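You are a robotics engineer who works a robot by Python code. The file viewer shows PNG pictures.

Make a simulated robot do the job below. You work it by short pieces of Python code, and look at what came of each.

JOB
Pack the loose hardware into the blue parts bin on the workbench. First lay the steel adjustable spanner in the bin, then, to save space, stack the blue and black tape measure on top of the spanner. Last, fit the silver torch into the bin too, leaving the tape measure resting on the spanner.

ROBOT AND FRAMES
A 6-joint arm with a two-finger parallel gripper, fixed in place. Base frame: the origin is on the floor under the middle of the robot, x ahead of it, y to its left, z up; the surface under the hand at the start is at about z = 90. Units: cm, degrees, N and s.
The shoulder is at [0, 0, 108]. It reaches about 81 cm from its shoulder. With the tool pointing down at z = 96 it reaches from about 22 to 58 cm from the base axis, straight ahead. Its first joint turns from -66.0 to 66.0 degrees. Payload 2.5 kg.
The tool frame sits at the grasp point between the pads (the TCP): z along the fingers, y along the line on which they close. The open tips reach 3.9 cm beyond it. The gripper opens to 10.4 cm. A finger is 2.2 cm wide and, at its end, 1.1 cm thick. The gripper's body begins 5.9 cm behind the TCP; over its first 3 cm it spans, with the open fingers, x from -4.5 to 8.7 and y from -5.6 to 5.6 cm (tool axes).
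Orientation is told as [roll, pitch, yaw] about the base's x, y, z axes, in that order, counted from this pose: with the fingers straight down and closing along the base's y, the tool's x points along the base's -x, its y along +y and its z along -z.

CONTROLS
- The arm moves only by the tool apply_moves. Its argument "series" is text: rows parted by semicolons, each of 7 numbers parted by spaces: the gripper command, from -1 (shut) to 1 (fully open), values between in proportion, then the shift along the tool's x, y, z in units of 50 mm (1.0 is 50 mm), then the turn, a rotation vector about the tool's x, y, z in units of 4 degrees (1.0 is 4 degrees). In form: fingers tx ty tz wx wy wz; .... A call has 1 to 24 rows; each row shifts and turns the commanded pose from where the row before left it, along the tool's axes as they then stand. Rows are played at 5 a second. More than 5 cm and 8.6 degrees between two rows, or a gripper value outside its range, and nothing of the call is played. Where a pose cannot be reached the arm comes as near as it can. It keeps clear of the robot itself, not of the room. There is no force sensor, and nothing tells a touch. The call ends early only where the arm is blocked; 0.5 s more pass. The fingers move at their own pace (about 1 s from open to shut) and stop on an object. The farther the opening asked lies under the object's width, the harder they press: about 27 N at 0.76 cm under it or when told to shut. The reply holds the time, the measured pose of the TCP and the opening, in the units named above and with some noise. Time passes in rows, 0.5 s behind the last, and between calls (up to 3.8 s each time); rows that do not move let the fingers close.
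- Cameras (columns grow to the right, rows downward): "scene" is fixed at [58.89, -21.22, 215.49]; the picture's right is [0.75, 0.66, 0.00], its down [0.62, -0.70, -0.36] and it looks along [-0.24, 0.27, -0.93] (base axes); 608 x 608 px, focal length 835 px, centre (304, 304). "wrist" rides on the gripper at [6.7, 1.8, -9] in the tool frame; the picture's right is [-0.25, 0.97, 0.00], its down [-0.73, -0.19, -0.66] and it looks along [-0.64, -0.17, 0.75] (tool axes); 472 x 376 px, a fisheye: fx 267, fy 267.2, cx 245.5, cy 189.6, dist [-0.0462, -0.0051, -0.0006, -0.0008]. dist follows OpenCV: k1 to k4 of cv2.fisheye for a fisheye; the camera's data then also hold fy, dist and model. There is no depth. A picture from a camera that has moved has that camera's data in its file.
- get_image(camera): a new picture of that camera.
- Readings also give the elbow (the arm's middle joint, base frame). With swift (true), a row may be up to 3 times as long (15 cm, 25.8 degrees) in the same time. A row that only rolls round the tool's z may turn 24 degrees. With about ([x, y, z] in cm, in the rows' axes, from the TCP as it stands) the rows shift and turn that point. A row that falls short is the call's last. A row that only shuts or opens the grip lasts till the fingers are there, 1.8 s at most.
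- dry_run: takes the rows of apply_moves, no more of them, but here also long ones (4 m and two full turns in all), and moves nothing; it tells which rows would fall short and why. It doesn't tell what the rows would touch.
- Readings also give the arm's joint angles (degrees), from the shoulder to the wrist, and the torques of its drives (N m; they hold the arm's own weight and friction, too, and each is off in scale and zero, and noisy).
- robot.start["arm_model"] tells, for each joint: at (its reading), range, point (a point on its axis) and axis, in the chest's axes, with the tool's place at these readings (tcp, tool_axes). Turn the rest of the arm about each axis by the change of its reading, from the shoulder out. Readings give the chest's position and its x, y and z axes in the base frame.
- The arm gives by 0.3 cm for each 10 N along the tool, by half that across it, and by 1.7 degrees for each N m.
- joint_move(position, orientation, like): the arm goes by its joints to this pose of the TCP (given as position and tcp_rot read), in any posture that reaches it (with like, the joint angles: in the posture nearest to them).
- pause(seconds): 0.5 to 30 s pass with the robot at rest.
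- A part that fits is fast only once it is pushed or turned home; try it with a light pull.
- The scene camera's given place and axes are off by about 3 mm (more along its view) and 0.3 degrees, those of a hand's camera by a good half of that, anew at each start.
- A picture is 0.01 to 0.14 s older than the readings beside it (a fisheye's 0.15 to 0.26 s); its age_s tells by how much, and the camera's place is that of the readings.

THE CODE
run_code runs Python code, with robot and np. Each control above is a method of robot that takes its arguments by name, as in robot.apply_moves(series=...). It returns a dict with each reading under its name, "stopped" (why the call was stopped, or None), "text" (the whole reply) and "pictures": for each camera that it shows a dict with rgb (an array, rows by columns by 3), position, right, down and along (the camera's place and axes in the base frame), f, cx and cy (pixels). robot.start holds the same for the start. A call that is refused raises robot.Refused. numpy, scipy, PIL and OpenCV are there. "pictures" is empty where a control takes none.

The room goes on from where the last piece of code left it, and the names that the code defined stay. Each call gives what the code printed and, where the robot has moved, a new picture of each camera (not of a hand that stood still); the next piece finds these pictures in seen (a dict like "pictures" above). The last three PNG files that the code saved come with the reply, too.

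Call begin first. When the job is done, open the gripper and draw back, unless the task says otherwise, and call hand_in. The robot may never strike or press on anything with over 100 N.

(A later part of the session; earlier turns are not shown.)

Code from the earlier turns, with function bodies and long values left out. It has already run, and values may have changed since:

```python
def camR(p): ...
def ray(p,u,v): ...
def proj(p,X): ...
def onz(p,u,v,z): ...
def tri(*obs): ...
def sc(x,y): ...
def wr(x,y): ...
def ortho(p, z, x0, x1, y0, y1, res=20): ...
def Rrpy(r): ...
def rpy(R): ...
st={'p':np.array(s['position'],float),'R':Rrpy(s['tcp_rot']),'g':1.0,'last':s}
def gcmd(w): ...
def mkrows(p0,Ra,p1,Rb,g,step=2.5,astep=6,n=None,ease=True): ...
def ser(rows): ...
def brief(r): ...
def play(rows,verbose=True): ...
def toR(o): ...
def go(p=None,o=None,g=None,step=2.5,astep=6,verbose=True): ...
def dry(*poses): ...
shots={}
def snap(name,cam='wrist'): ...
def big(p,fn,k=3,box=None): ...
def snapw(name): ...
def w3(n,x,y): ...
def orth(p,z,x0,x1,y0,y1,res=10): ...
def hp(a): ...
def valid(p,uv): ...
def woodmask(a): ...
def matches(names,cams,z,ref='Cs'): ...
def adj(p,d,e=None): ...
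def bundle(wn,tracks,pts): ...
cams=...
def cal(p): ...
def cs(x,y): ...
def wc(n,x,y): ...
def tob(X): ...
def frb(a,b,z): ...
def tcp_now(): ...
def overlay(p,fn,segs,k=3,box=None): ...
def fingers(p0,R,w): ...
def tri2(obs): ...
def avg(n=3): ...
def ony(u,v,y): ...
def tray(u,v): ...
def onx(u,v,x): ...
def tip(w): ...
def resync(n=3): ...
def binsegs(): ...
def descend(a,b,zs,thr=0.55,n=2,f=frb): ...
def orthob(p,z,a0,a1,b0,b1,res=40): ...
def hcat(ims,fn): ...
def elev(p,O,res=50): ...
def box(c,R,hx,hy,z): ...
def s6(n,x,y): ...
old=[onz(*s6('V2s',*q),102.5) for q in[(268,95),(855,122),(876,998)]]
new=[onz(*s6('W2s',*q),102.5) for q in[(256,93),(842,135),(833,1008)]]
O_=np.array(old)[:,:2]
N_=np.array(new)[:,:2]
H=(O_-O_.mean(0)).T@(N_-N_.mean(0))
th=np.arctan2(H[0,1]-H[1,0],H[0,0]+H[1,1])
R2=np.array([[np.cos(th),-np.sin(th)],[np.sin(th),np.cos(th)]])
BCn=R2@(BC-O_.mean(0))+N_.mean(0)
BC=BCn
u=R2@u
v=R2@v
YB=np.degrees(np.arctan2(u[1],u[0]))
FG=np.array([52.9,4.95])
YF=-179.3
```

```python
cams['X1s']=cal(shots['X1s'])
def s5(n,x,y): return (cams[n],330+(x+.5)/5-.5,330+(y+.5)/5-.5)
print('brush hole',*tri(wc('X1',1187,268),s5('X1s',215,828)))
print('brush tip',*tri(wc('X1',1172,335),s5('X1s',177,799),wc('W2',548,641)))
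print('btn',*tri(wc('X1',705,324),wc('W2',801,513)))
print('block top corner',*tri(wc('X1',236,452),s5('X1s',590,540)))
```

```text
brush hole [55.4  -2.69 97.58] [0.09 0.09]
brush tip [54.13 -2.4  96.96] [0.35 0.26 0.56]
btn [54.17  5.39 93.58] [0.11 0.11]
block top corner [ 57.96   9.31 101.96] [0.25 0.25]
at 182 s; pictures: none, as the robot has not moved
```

```python
FG=np.array([52.7,4.95])
go([*FG,93.6],g=gcmd(4.4),step=0.7);print(avg(2));snap('Y1')
go(g=gcmd(3.4));go(g=-1);pp,t=avg(2);FPICK=pp;print(pp,t,st['last']['grip_width']);snap('Y2')
go([*FG,96.5],step=0.6);print(avg(3),st['last']['grip_width']);snap('Y3')
big(shots['Y1'],'a.png',2);big(shots['Y2'],'b.png');big(shots['Y3'],'c.png')
```

```text
t 183.8 pos [52.89, 5.01, 93.55] rot [0.0, -0.1, -179.1] w 4.36 stop None 
   q [-5.5, 53.7, 0.0, 65.8, -19.7, 71.2, 165.0] tau [0.46, -13.35, 0.21, -4.1, 0.08, -0.09, 0.04]
   err [ 0.19  0.06 -0.05] [-0.   0.1  0.2]
(array([52.9 ,  5.01, 93.58]), array([  0.15, -13.9 ,   0.06,  -4.18,   0.01,  -0.05,   0.01]))
t 185.6 pos [52.9, 5.01, 93.59] rot [0.0, 0.0, -179.1] w 3.37 stop None 
   q [-5.5, 53.6, 0.0, 65.8, -19.7, 71.2, 165.0] tau [0.12, -13.56, 0.08, -4.41, 0.05, -0.05, -0.03]
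   err [ 0.2   0.06 -0.01] [0.  0.  0.2]
t 186.4 pos [52.9, 5.02, 93.57] rot [0.0, 0.0, -179.1] w 3.01 stop None 
   q [-5.5, 53.6, 0.0, 65.8, -19.6, 71.1, 165.0] tau [0.22, -13.82, 0.15, -4.36, 0.01, -0.01, -0.02]
   err [ 0.2   0.07 -0.03] [0.  0.  0.2]
[52.9   5.02 93.57] [  0.19 -13.88   0.03  -4.46  -0.01  -0.06  -0.02] 3.01
t 188.9 pos [52.93, 5.08, 96.59] rot [0.0, -0.1, -179.1] w 3.01 stop None 
   q [-5.5, 51.4, 0.0, 63.9, -21.4, 76.3, 163.3] tau [0.22, -14.78, 0.19, -4.9, 0.02, -0.14, -0.01]
   err [0.23 0.13 0.09] [-0.   0.1  0.2]
(array([52.93,  5.08, 96.55]), array([  0.1 , -14.61,   0.16,  -5.11,   0.02,  -0.09,  -0.02])) 3.01
at 190 s; pictures: scene, wrist, a.png, b.png, c.png
```

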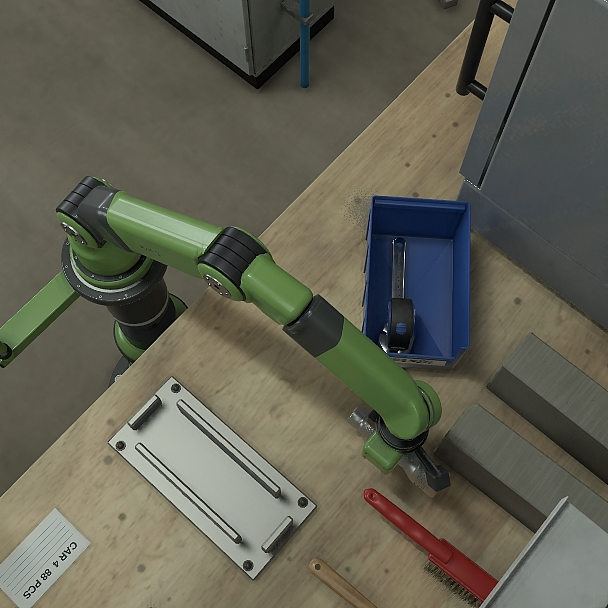

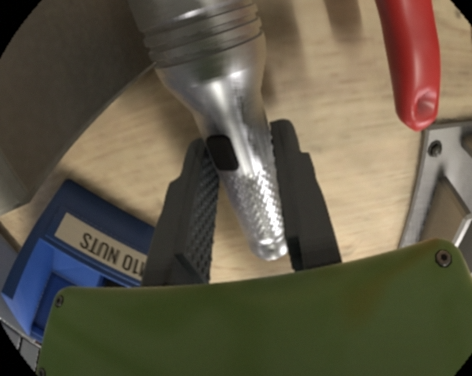

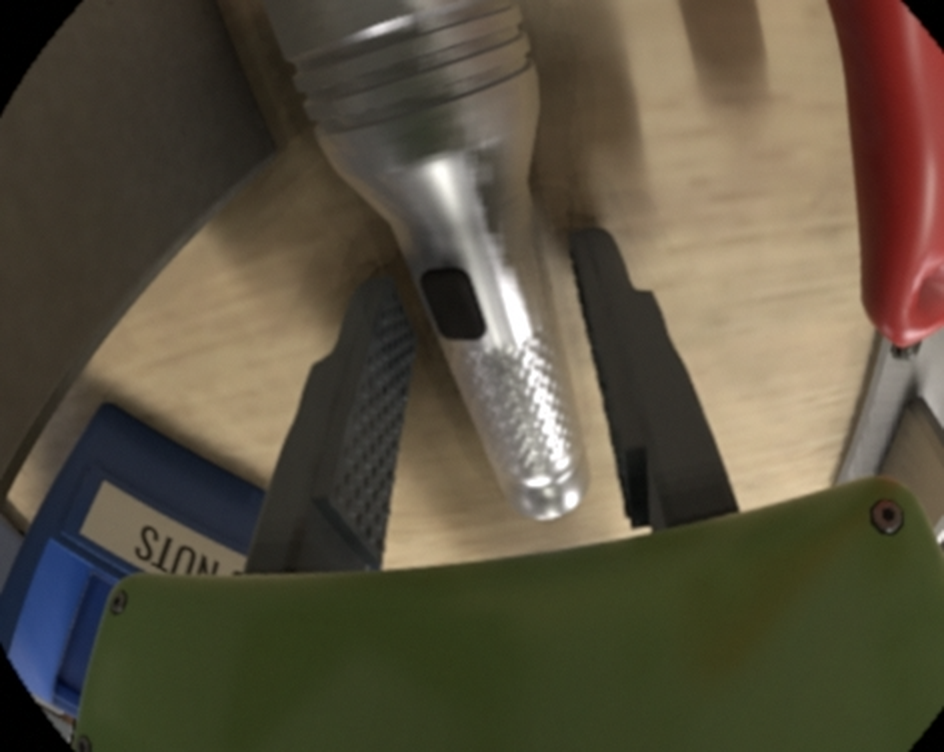

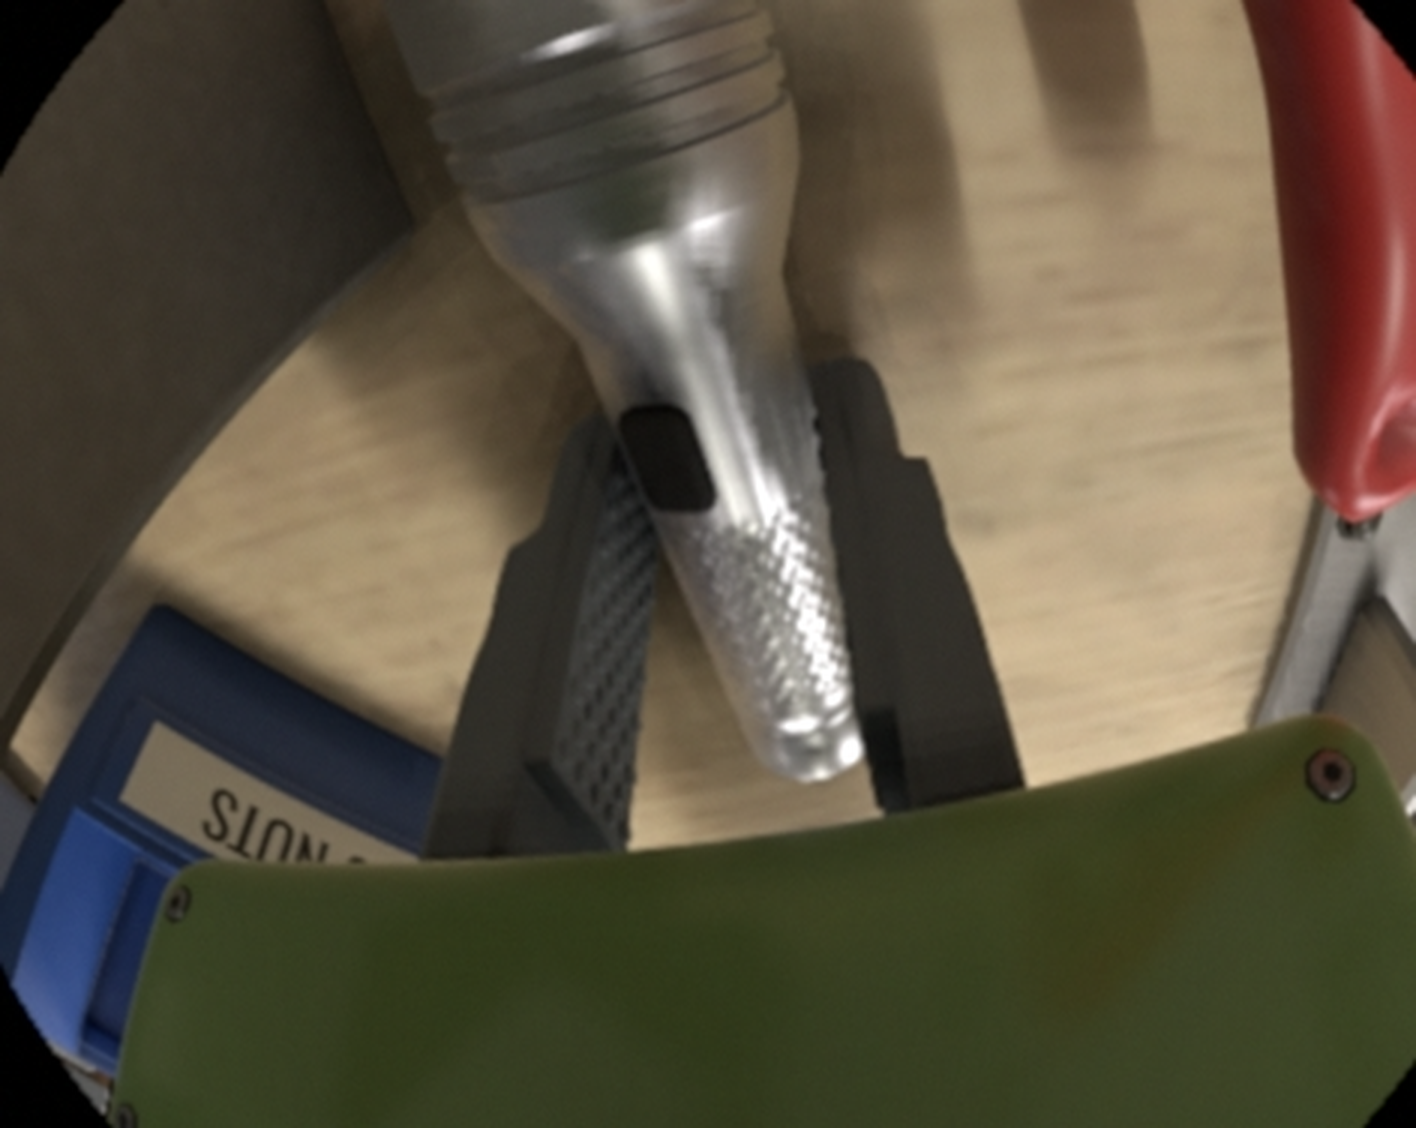

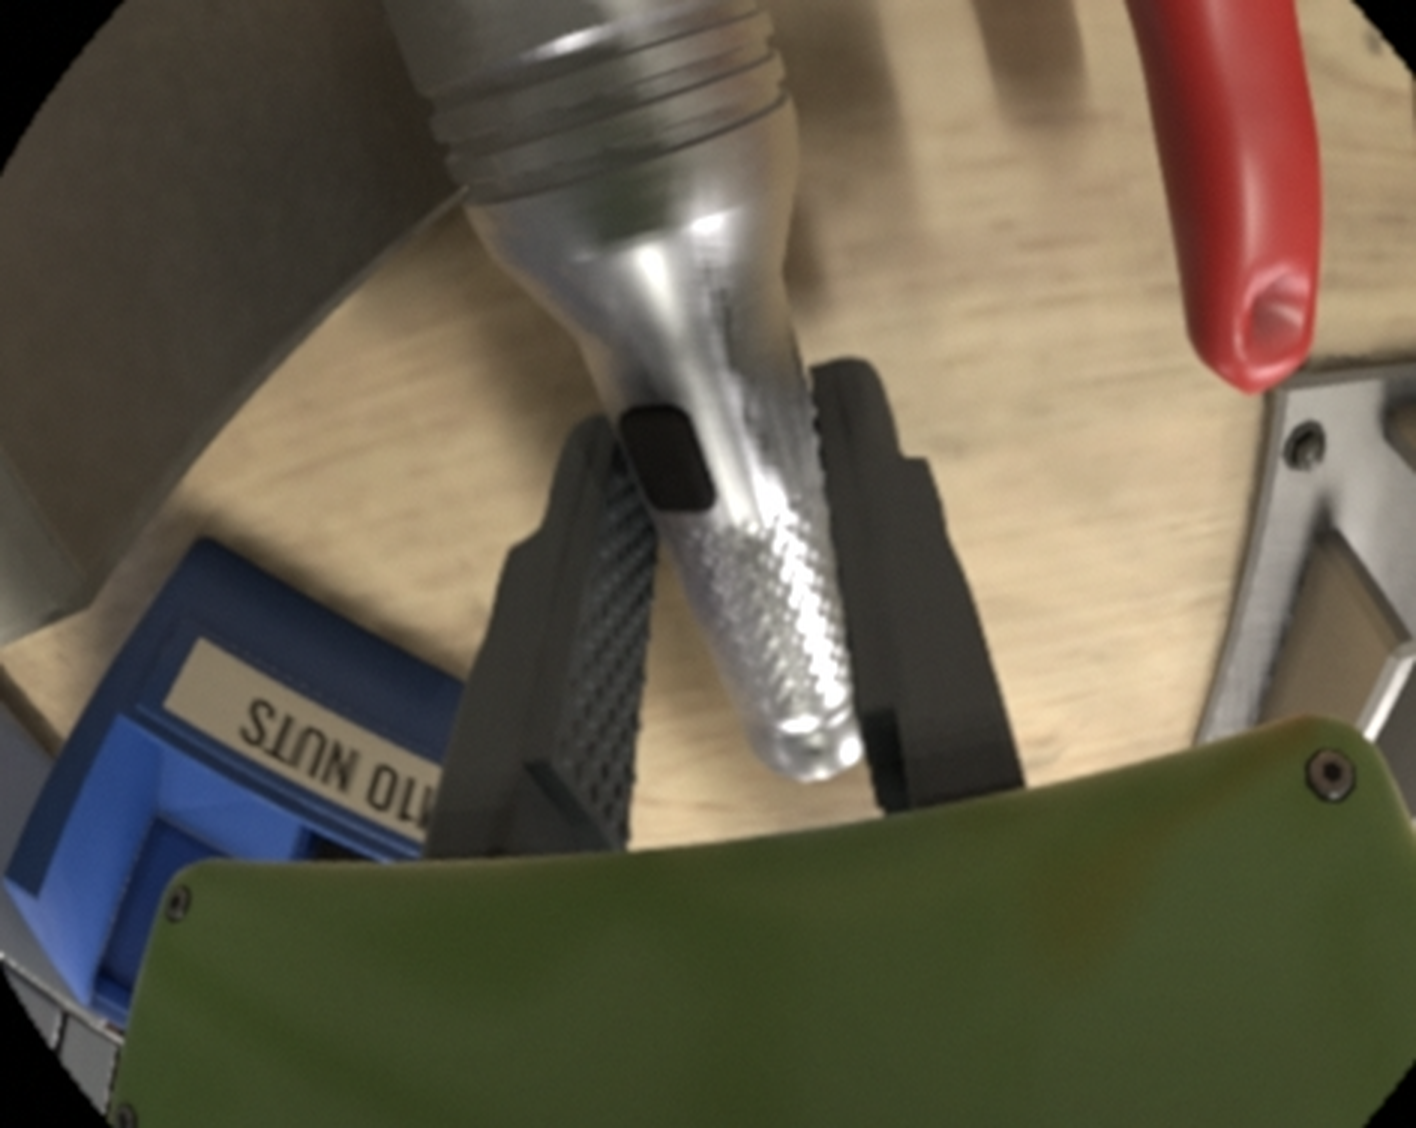

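```python
go([*FG,110],step=1.5)
go([46,12,110],[0,0,-115],step=1.6,astep=5)
go(frb(-1.1,2.6,110),[0,0,YB],step=1.6,astep=5)
OT=[18,0,YB]
go(frb(-1.1,2.6,107),OT,step=1.0,astep=3);print(tob(avg(2)[0]))
snap('Z1');snap('Z1s','scene')
tb=[frb(a,b,92.3) for a,b in[(-9.9,1.1),(-5,1.1),(-4,1.75),(6.5,1.75),(6.5,4.75),(-4,4.75),(-5,5.4),(-9.9,5.4),(-9.9,1.1)]]
overlay(cal(shots['Z1']),'a.png',[(tb,'cyan')]+binsegs());overlay(cal(shots['Z1s']),'b.png',[(tb,'cyan')]+binsegs(),6,(330,160,510,380))
```

```text
t 192.8 pos [52.92, 5.09, 110.01] rot [0.0, 0.0, -179.3] w 3.01 stop None 
   q [-5.5, 47.2, 0.0, 43.5, -34.7, 108.5, 149.9] tau [0.18, -13.84, 0.12, -5.32, 0.02, -0.02, -0.04]
   err [0.22 0.14 0.01] [0. 0. 0.]
t 195.9 pos [46.21, 12.01, 110.13] rot [0.1, 0.0, -115.0] w 3.01 stop None 
   q [-14.7, 33.7, 0.0, 68.5, -27.6, 92.7, 102.0] tau [0.06, -11.84, 0.06, -5.58, 0.06, -0.1, -0.02]
   err [0.21 0.01 0.13] [-0.04 -0.09  0.  ]
t 199.0 pos [41.16, 28.6, 109.91] rot [-0.1, 0.0, -53.5] w 3.01 stop None 
   q [-34.9, 39.3, 0.0, 58.6, -30.2, 98.6, 58.3] tau [-0.06, -13.82, 0.06, -4.9, 0.13, -0.09, 0.03]
   err [ 0.14 -0.   -0.09] [-0.06  0.08  0.09]
t 200.9 pos [41.18, 28.6, 107.15] rot [18.2, 0.3, -53.6] w 3.01 stop None 
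   q [-34.5, 28.1, 0.0, 86.9, -13.2, 54.6, 73.0] tau [0.68, -12.31, 0.29, -5.67, 0.22, -0.47, -0.01]
   err [ 0.16 -0.    0.15] [ 0.36  0.02 -0.01]
[ -0.99   2.72 107.16]
at 202 s; pictures: scene, wrist, a.png, b.png
```

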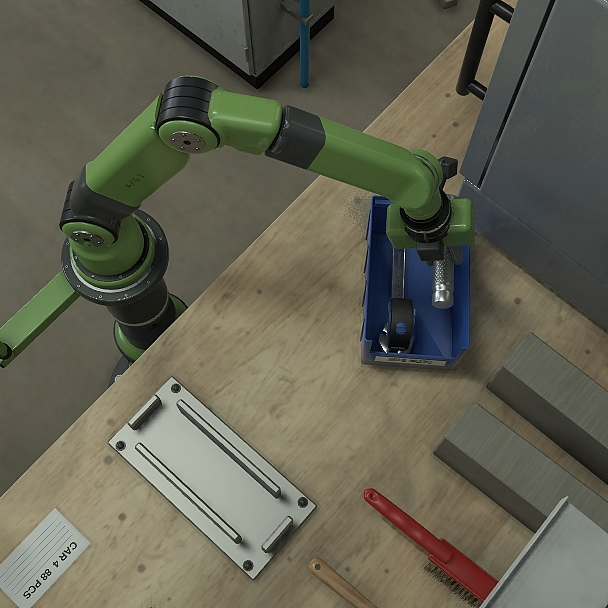

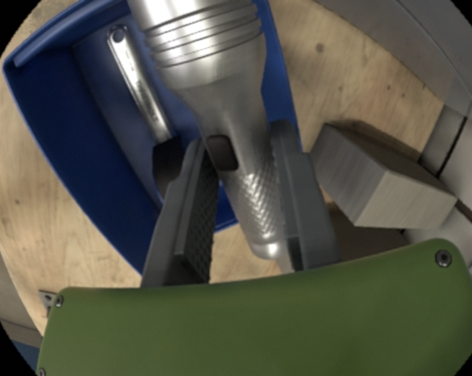

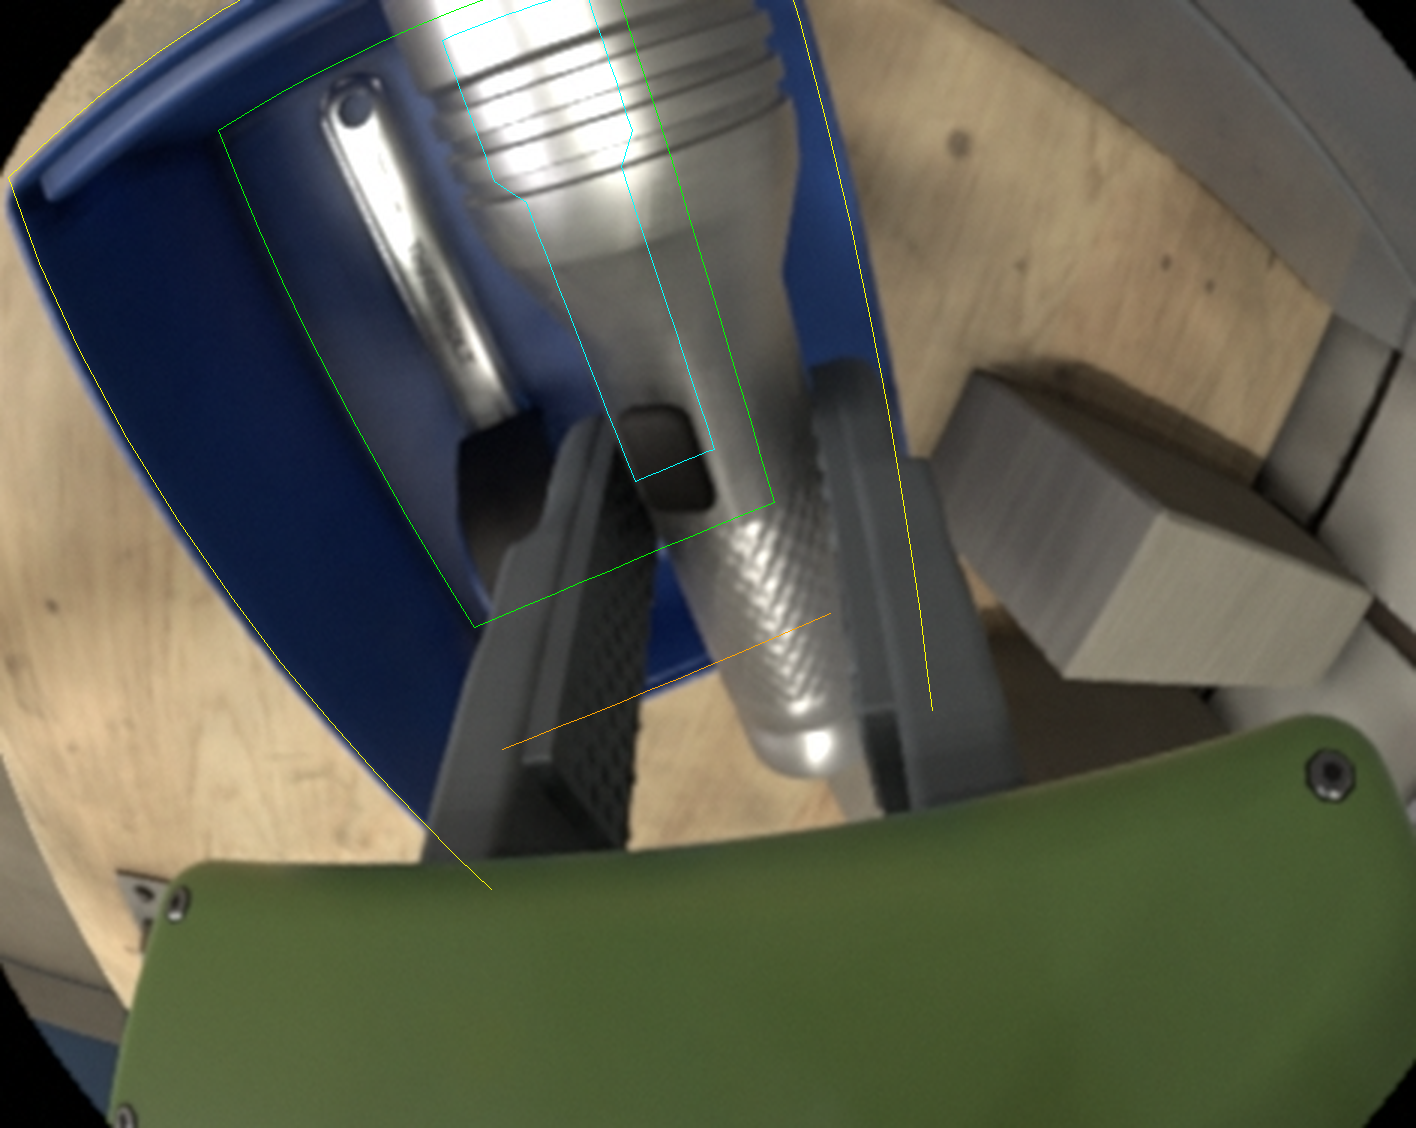

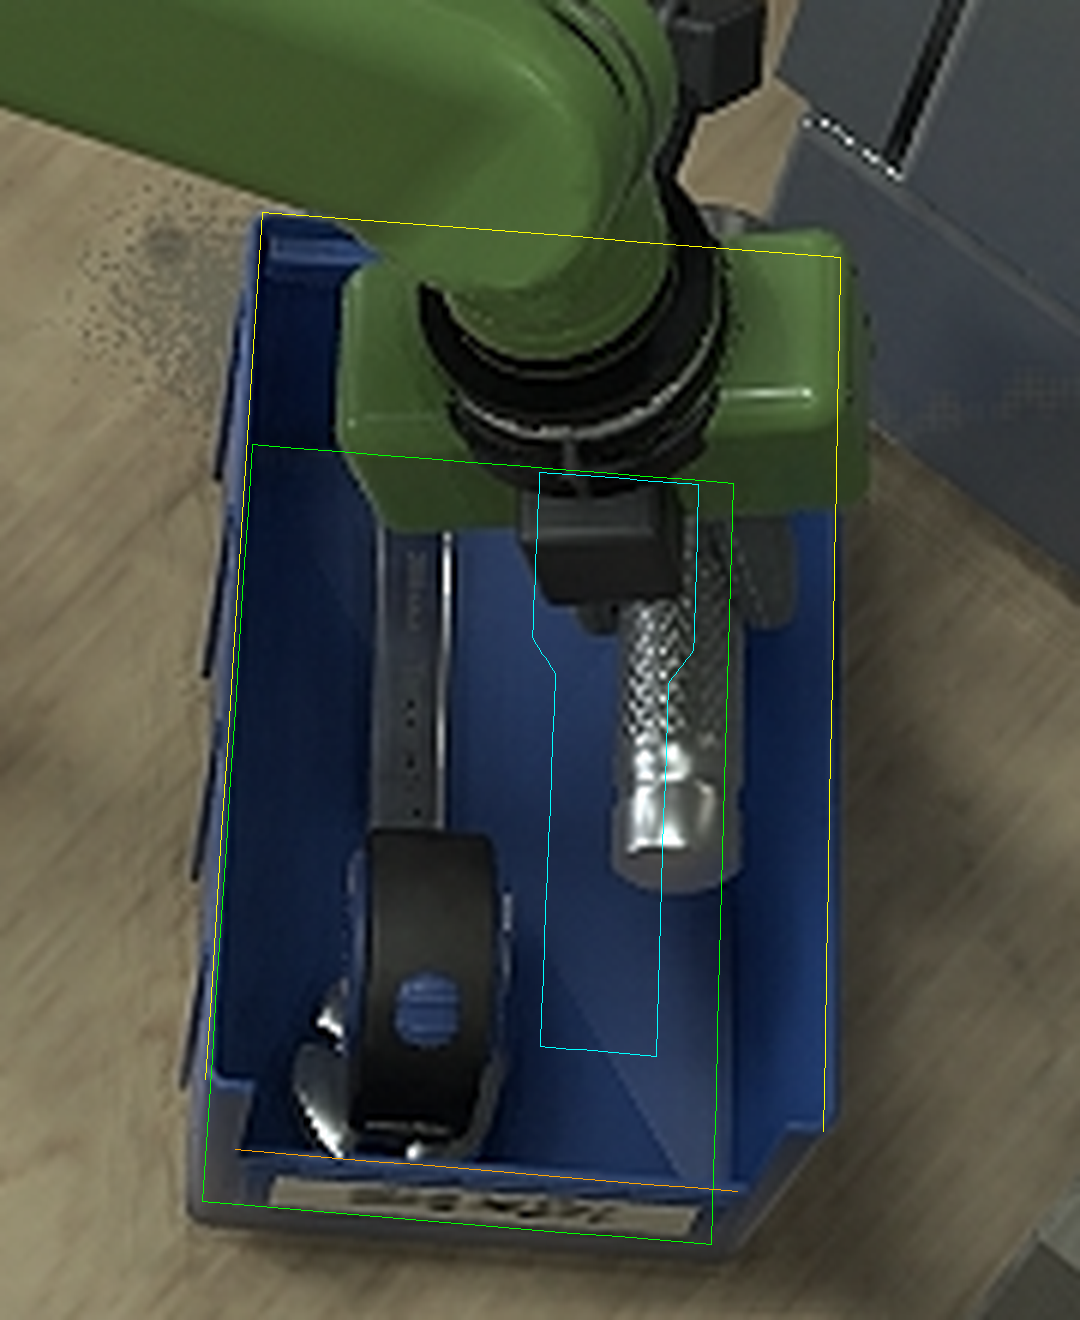

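```python
cams['Z1']=cal(shots['Z1'])
X,e=tri(wc('Z1',52,198),wc('W1',210,63),s6('W2s',271,137));print('ledge',tob(X),e)
go(frb(-0.7,2.6,104.5),step=0.8)
descend(-0.7,2.6,[103.5,102.5,101.3,100,98.8,97.6],thr=0.55,n=2)
snap('Z2');snap('Z2s','scene')
big(shots['Z2'],'a.png');big(shots['Z2s'],'b.png',6,(330,160,510,380))
```

```text
ledge [-10.64  -6.92 101.67] [0.04 0.1  0.12]
t 203.4 pos [41.46, 28.44, 104.42] rot [18.1, 0.3, -53.6] w 3.01 stop None 
   q [-33.9, 30.0, 0.0, 89.4, -11.4, 49.5, 73.6] tau [-0.37, -11.51, -0.14, -5.82, 0.01, -0.34, 0.05]
   err [ 0.21  0.16 -0.08] [ 0.3   0.1  -0.01]
103.5 [ -0.57   2.72 103.51] [  0.13 -12.11  -0.03  -5.41   0.11  -0.42  -0.01] 3.01
102.5 [ -0.55   2.71 102.53] [  0.09 -12.05   0.07  -5.23   0.1   -0.42   0.01] 3.01
101.3 [ -0.71   2.69 101.32] [ -0.01 -11.96   0.    -5.21   0.1   -0.42   0.02] 3.01
100 [-0.8   2.78 99.95] [  0.24 -12.36   0.11  -5.13   0.1   -0.44   0.03] 3.01
98.8 [-0.66  2.73 98.72] [  0.16 -12.39   0.09  -4.94   0.1   -0.43   0.01] 3.01
97.6 [-0.67  2.7  97.73] [  0.09 -12.32   0.1   -4.94   0.1   -0.41   0.02] 3.01
at 216 s; pictures: scene, wrist, a.png, b.png
```

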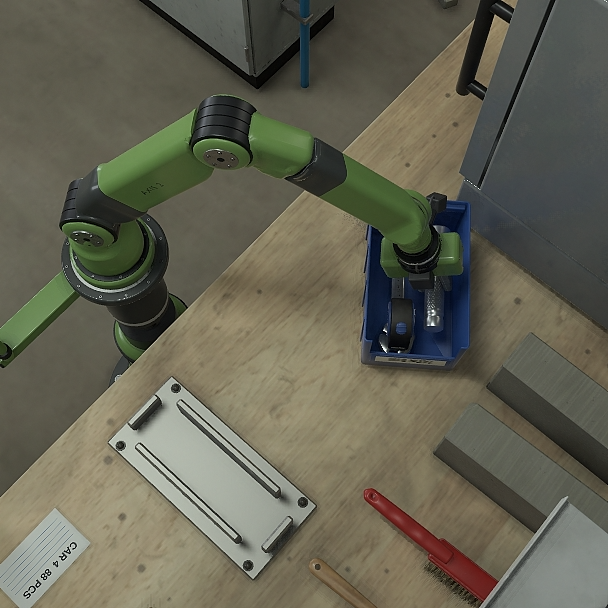

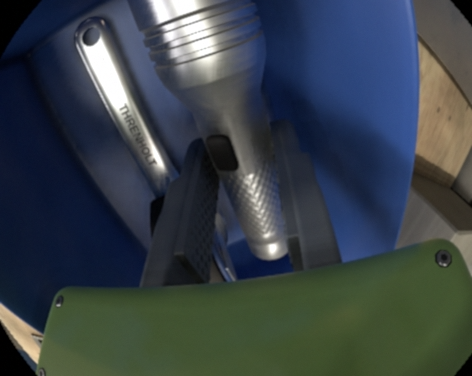

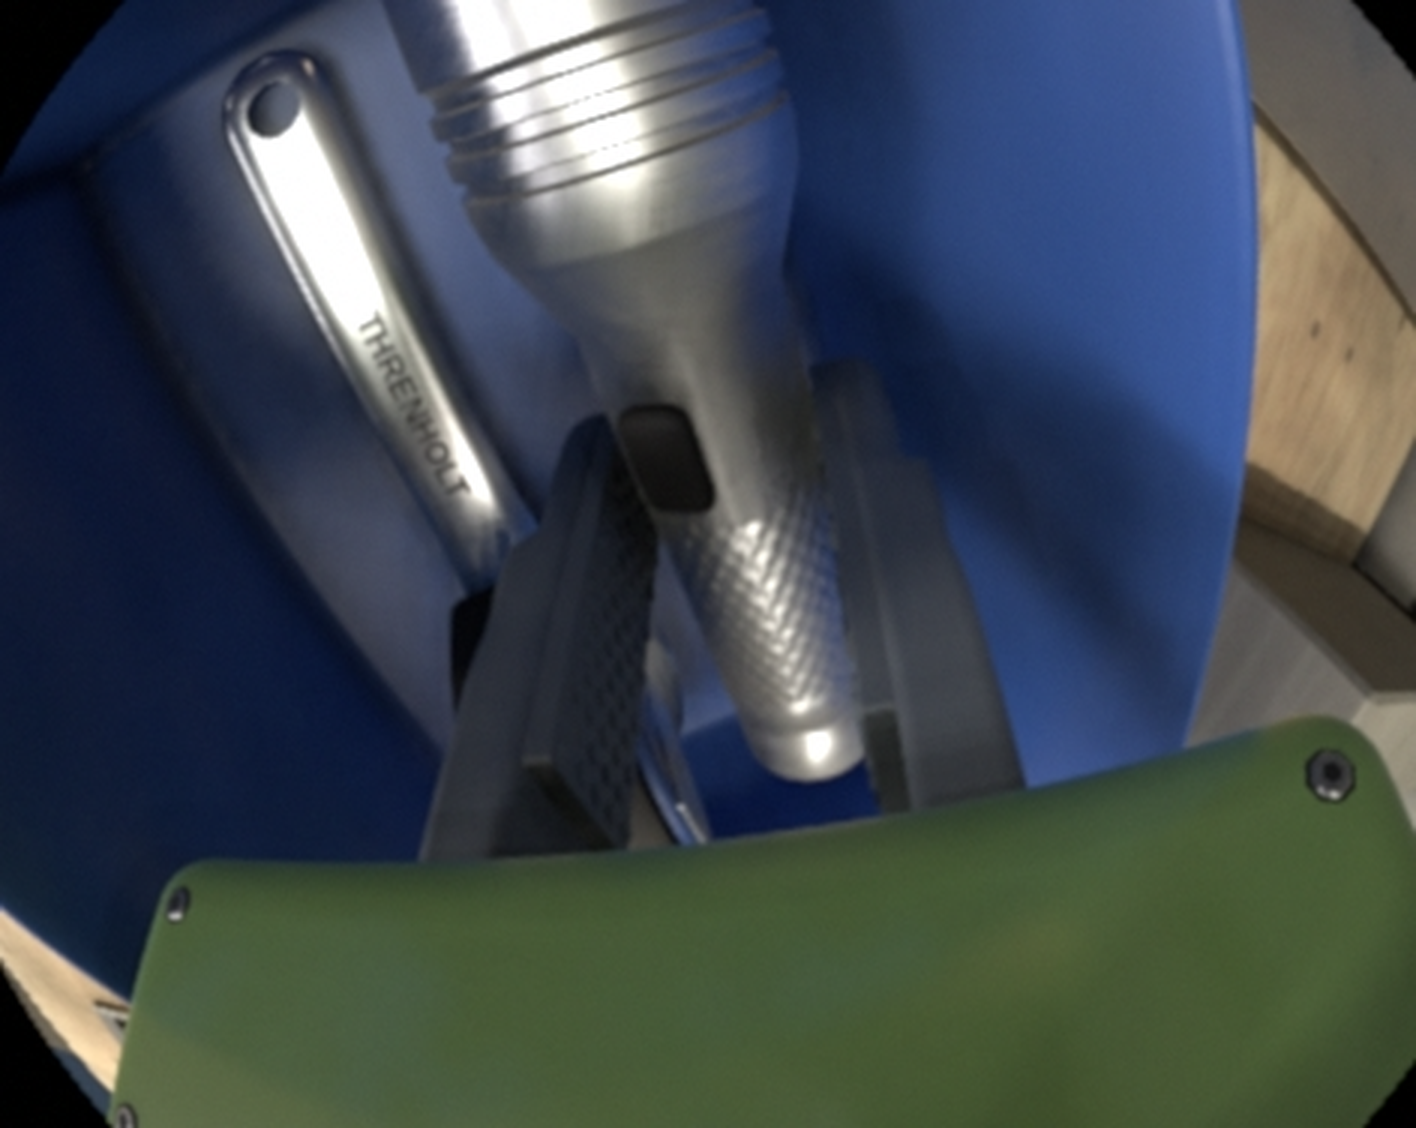

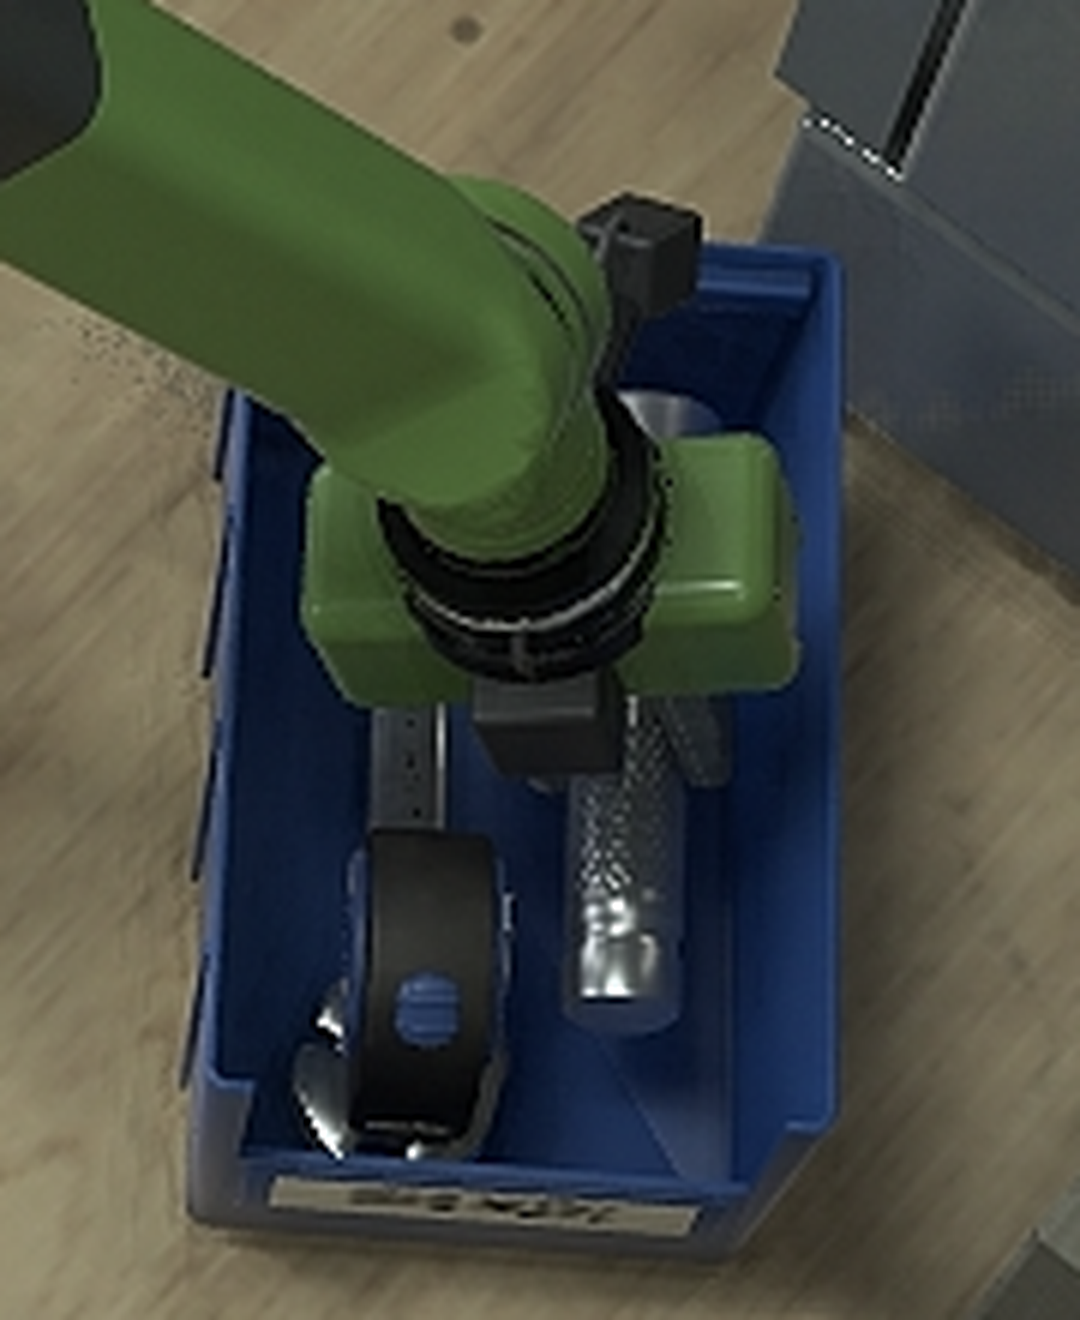

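```python
go(frb(-1.05,2.6,97.2),step=0.4)
descend(-1.05,2.6,[96.5,95.8,95.2,94.6],thr=0.5,n=2)
snap('Z3');snap('Z3s','scene')
big(shots['Z3'],'a.png');big(shots['Z3s'],'b.png',6,(330,160,510,380))
```

```text
t 217.1 pos [41.18, 28.64, 97.39] rot [18.1, 0.3, -53.6] w 3.01 stop None 
   q [-34.5, 36.1, 0.0, 95.5, -7.2, 35.1, 77.7] tau [-0.03, -12.15, 0.16, -4.74, -0.02, -0.51, 0.07]
   err [0.13 0.08 0.19] [ 0.3   0.1  -0.01]
96.5 [-1.09  2.7  96.66] [  0.17 -12.46   0.03  -4.74   0.08  -0.44   0.01] 3.01
95.8 [-1.04  2.68 95.95] [  0.18 -12.6    0.1   -4.77   0.1   -0.43   0.01] 3.01
95.2 [-1.23  2.66 95.34] [  0.12 -12.52   0.01  -4.76   0.08  -0.45   0.01] 3.01
94.6 [-1.1   2.73 94.85] [  0.17 -12.61   0.17  -4.81   0.1   -0.42  -0.01] 3.01
at 225 s; pictures: scene, wrist, a.png, b.png
```

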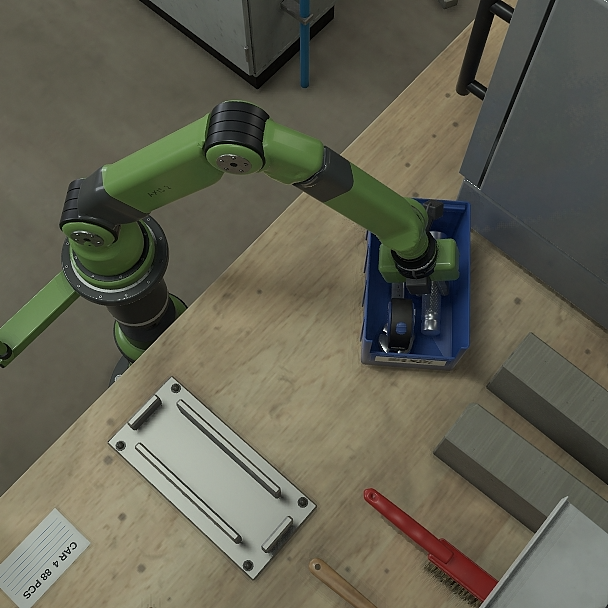

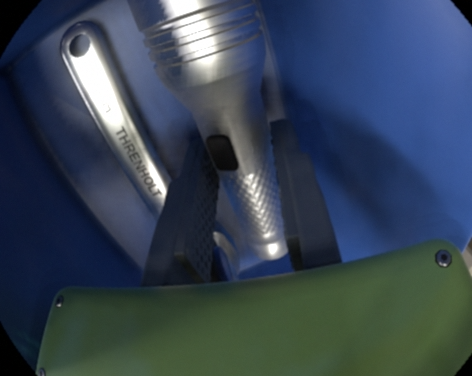

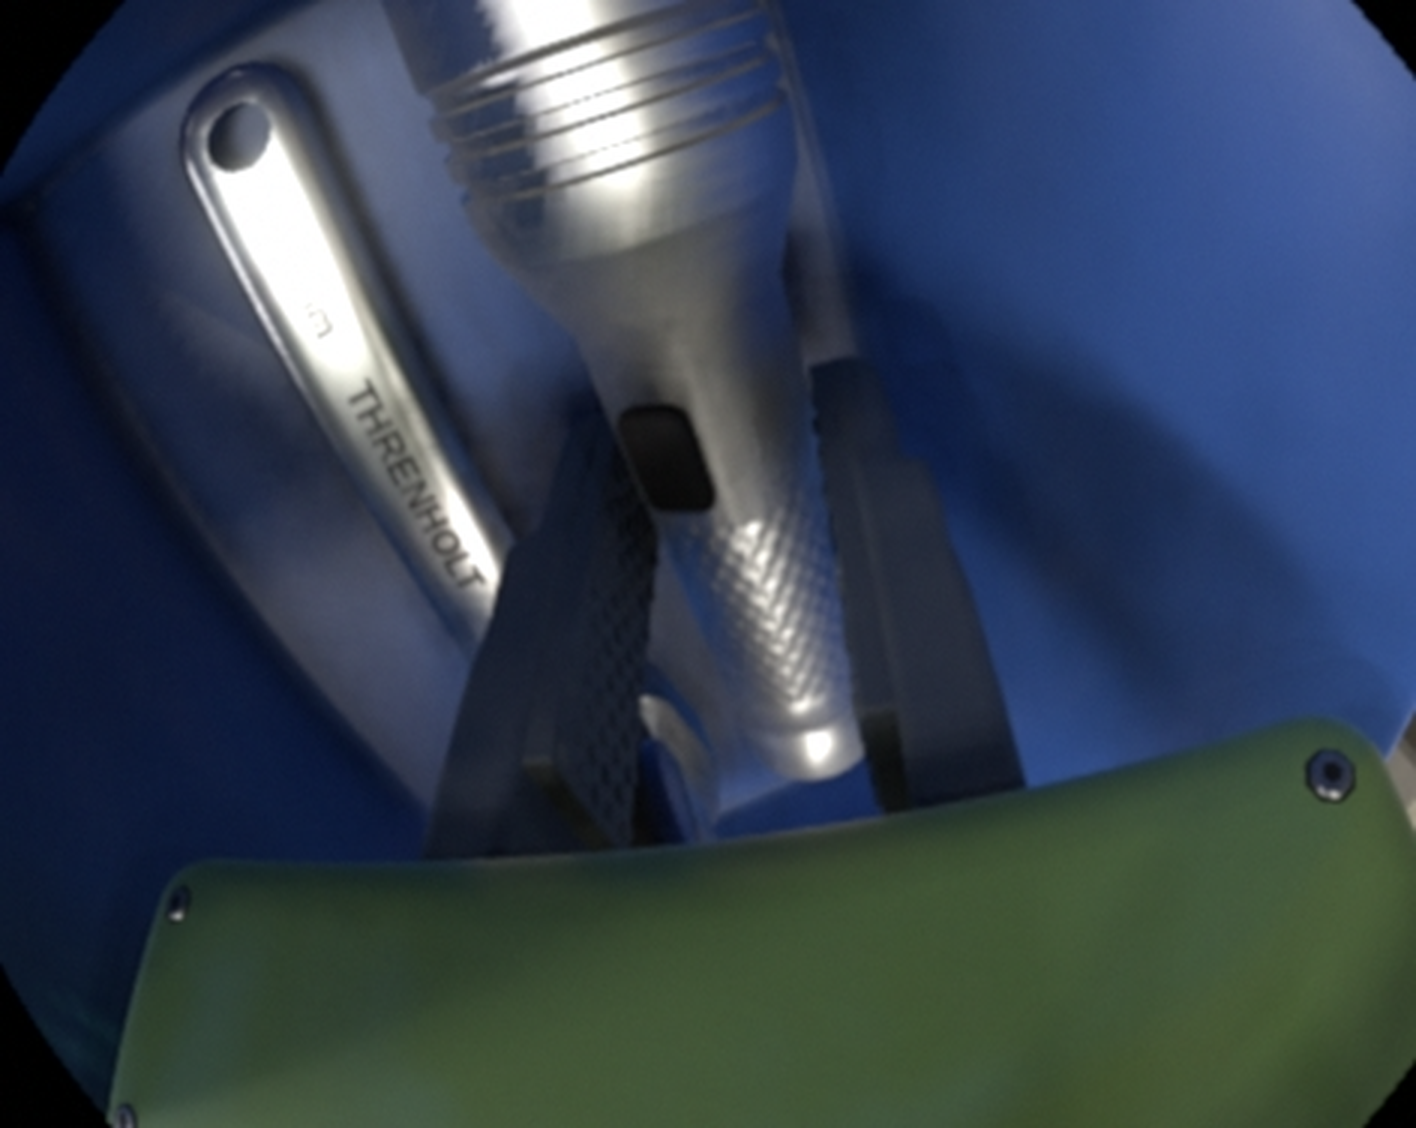

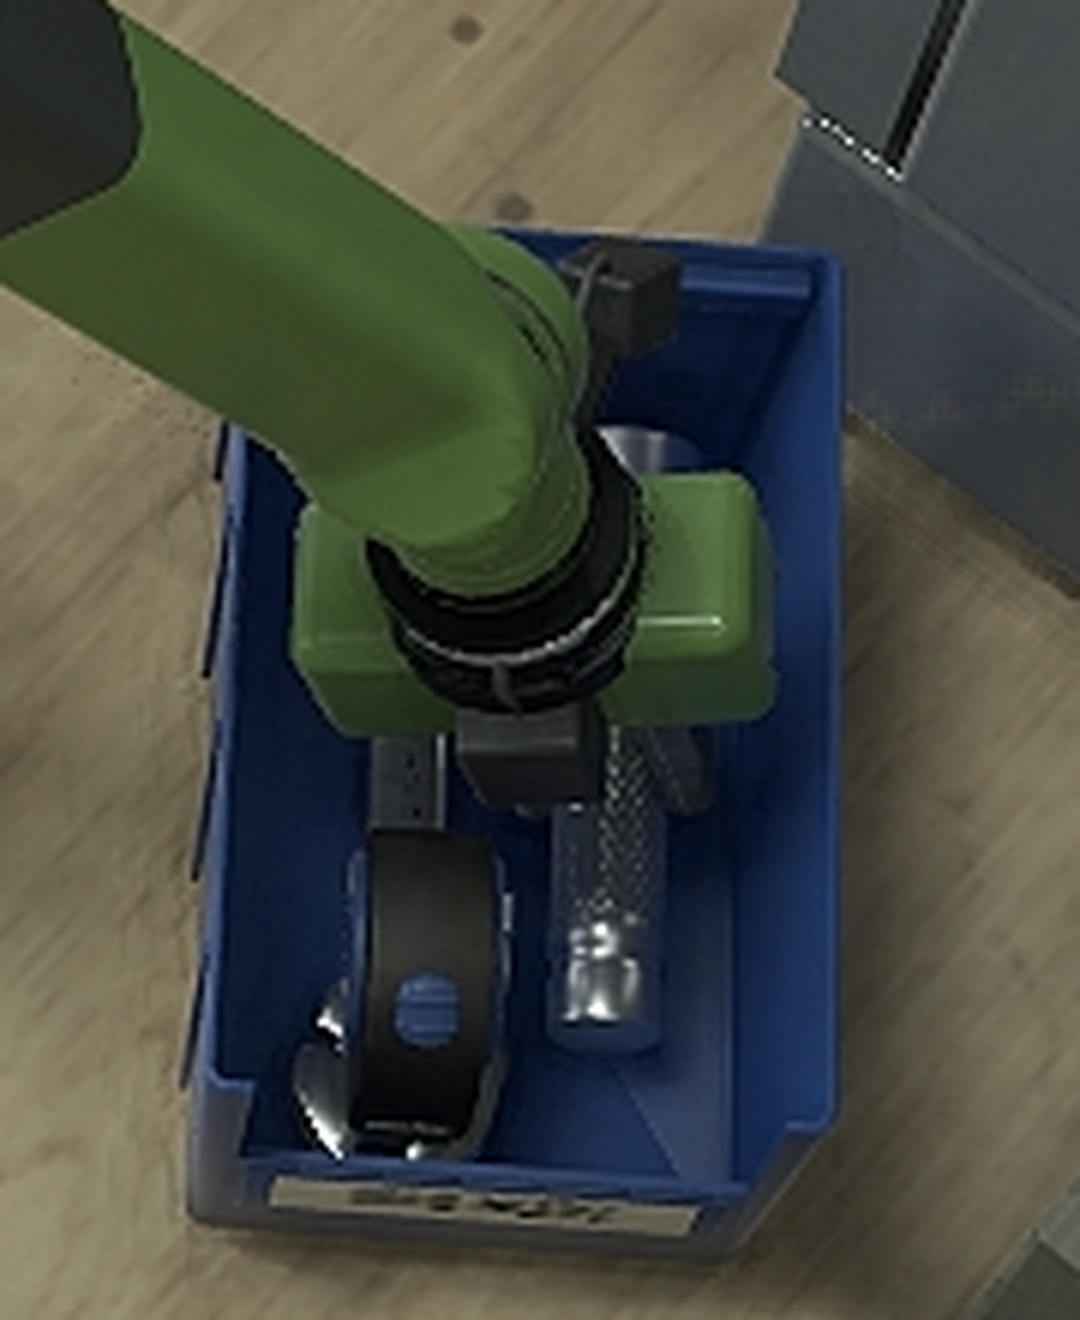

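```python
go(frb(-1.05,2.75,94.4),step=0.3)
zt=descend(-1.05,2.75,[94.2,94.05,93.9,93.75,93.6,93.45],thr=0.45,n=3)
snap('Z4');snap('Z4s','scene')
big(shots['Z4'],'a.png');big(shots['Z4s'],'b.png',6,(330,160,510,380))
```

```text
t 225.4 pos [41.23, 28.72, 94.58] rot [18.1, 0.3, -53.7] w 3.01 stop None 
   q [-34.4, 39.3, 0.0, 96.3, -5.7, 30.5, 78.6] tau [0.01, -12.58, 0.23, -4.79, 0.04, -0.5, 0.05]
   err [0.06 0.07 0.18] [ 0.3   0.1  -0.11]
94.2 [-1.04  2.91 94.19] [  0.15 -12.68   0.14  -4.79   0.08  -0.45   0.02] 3.01
94.05 [-0.99  2.78 94.09] [  0.12 -12.68   0.06  -4.54   0.08  -0.46   0.02] 3.01
93.9 [-1.1   2.9  94.07] [  0.26 -10.08   0.19  -2.86   0.04   0.05  -0.01] 3.01
touch
at 233 s; pictures: scene, wrist, a.png, b.png
```

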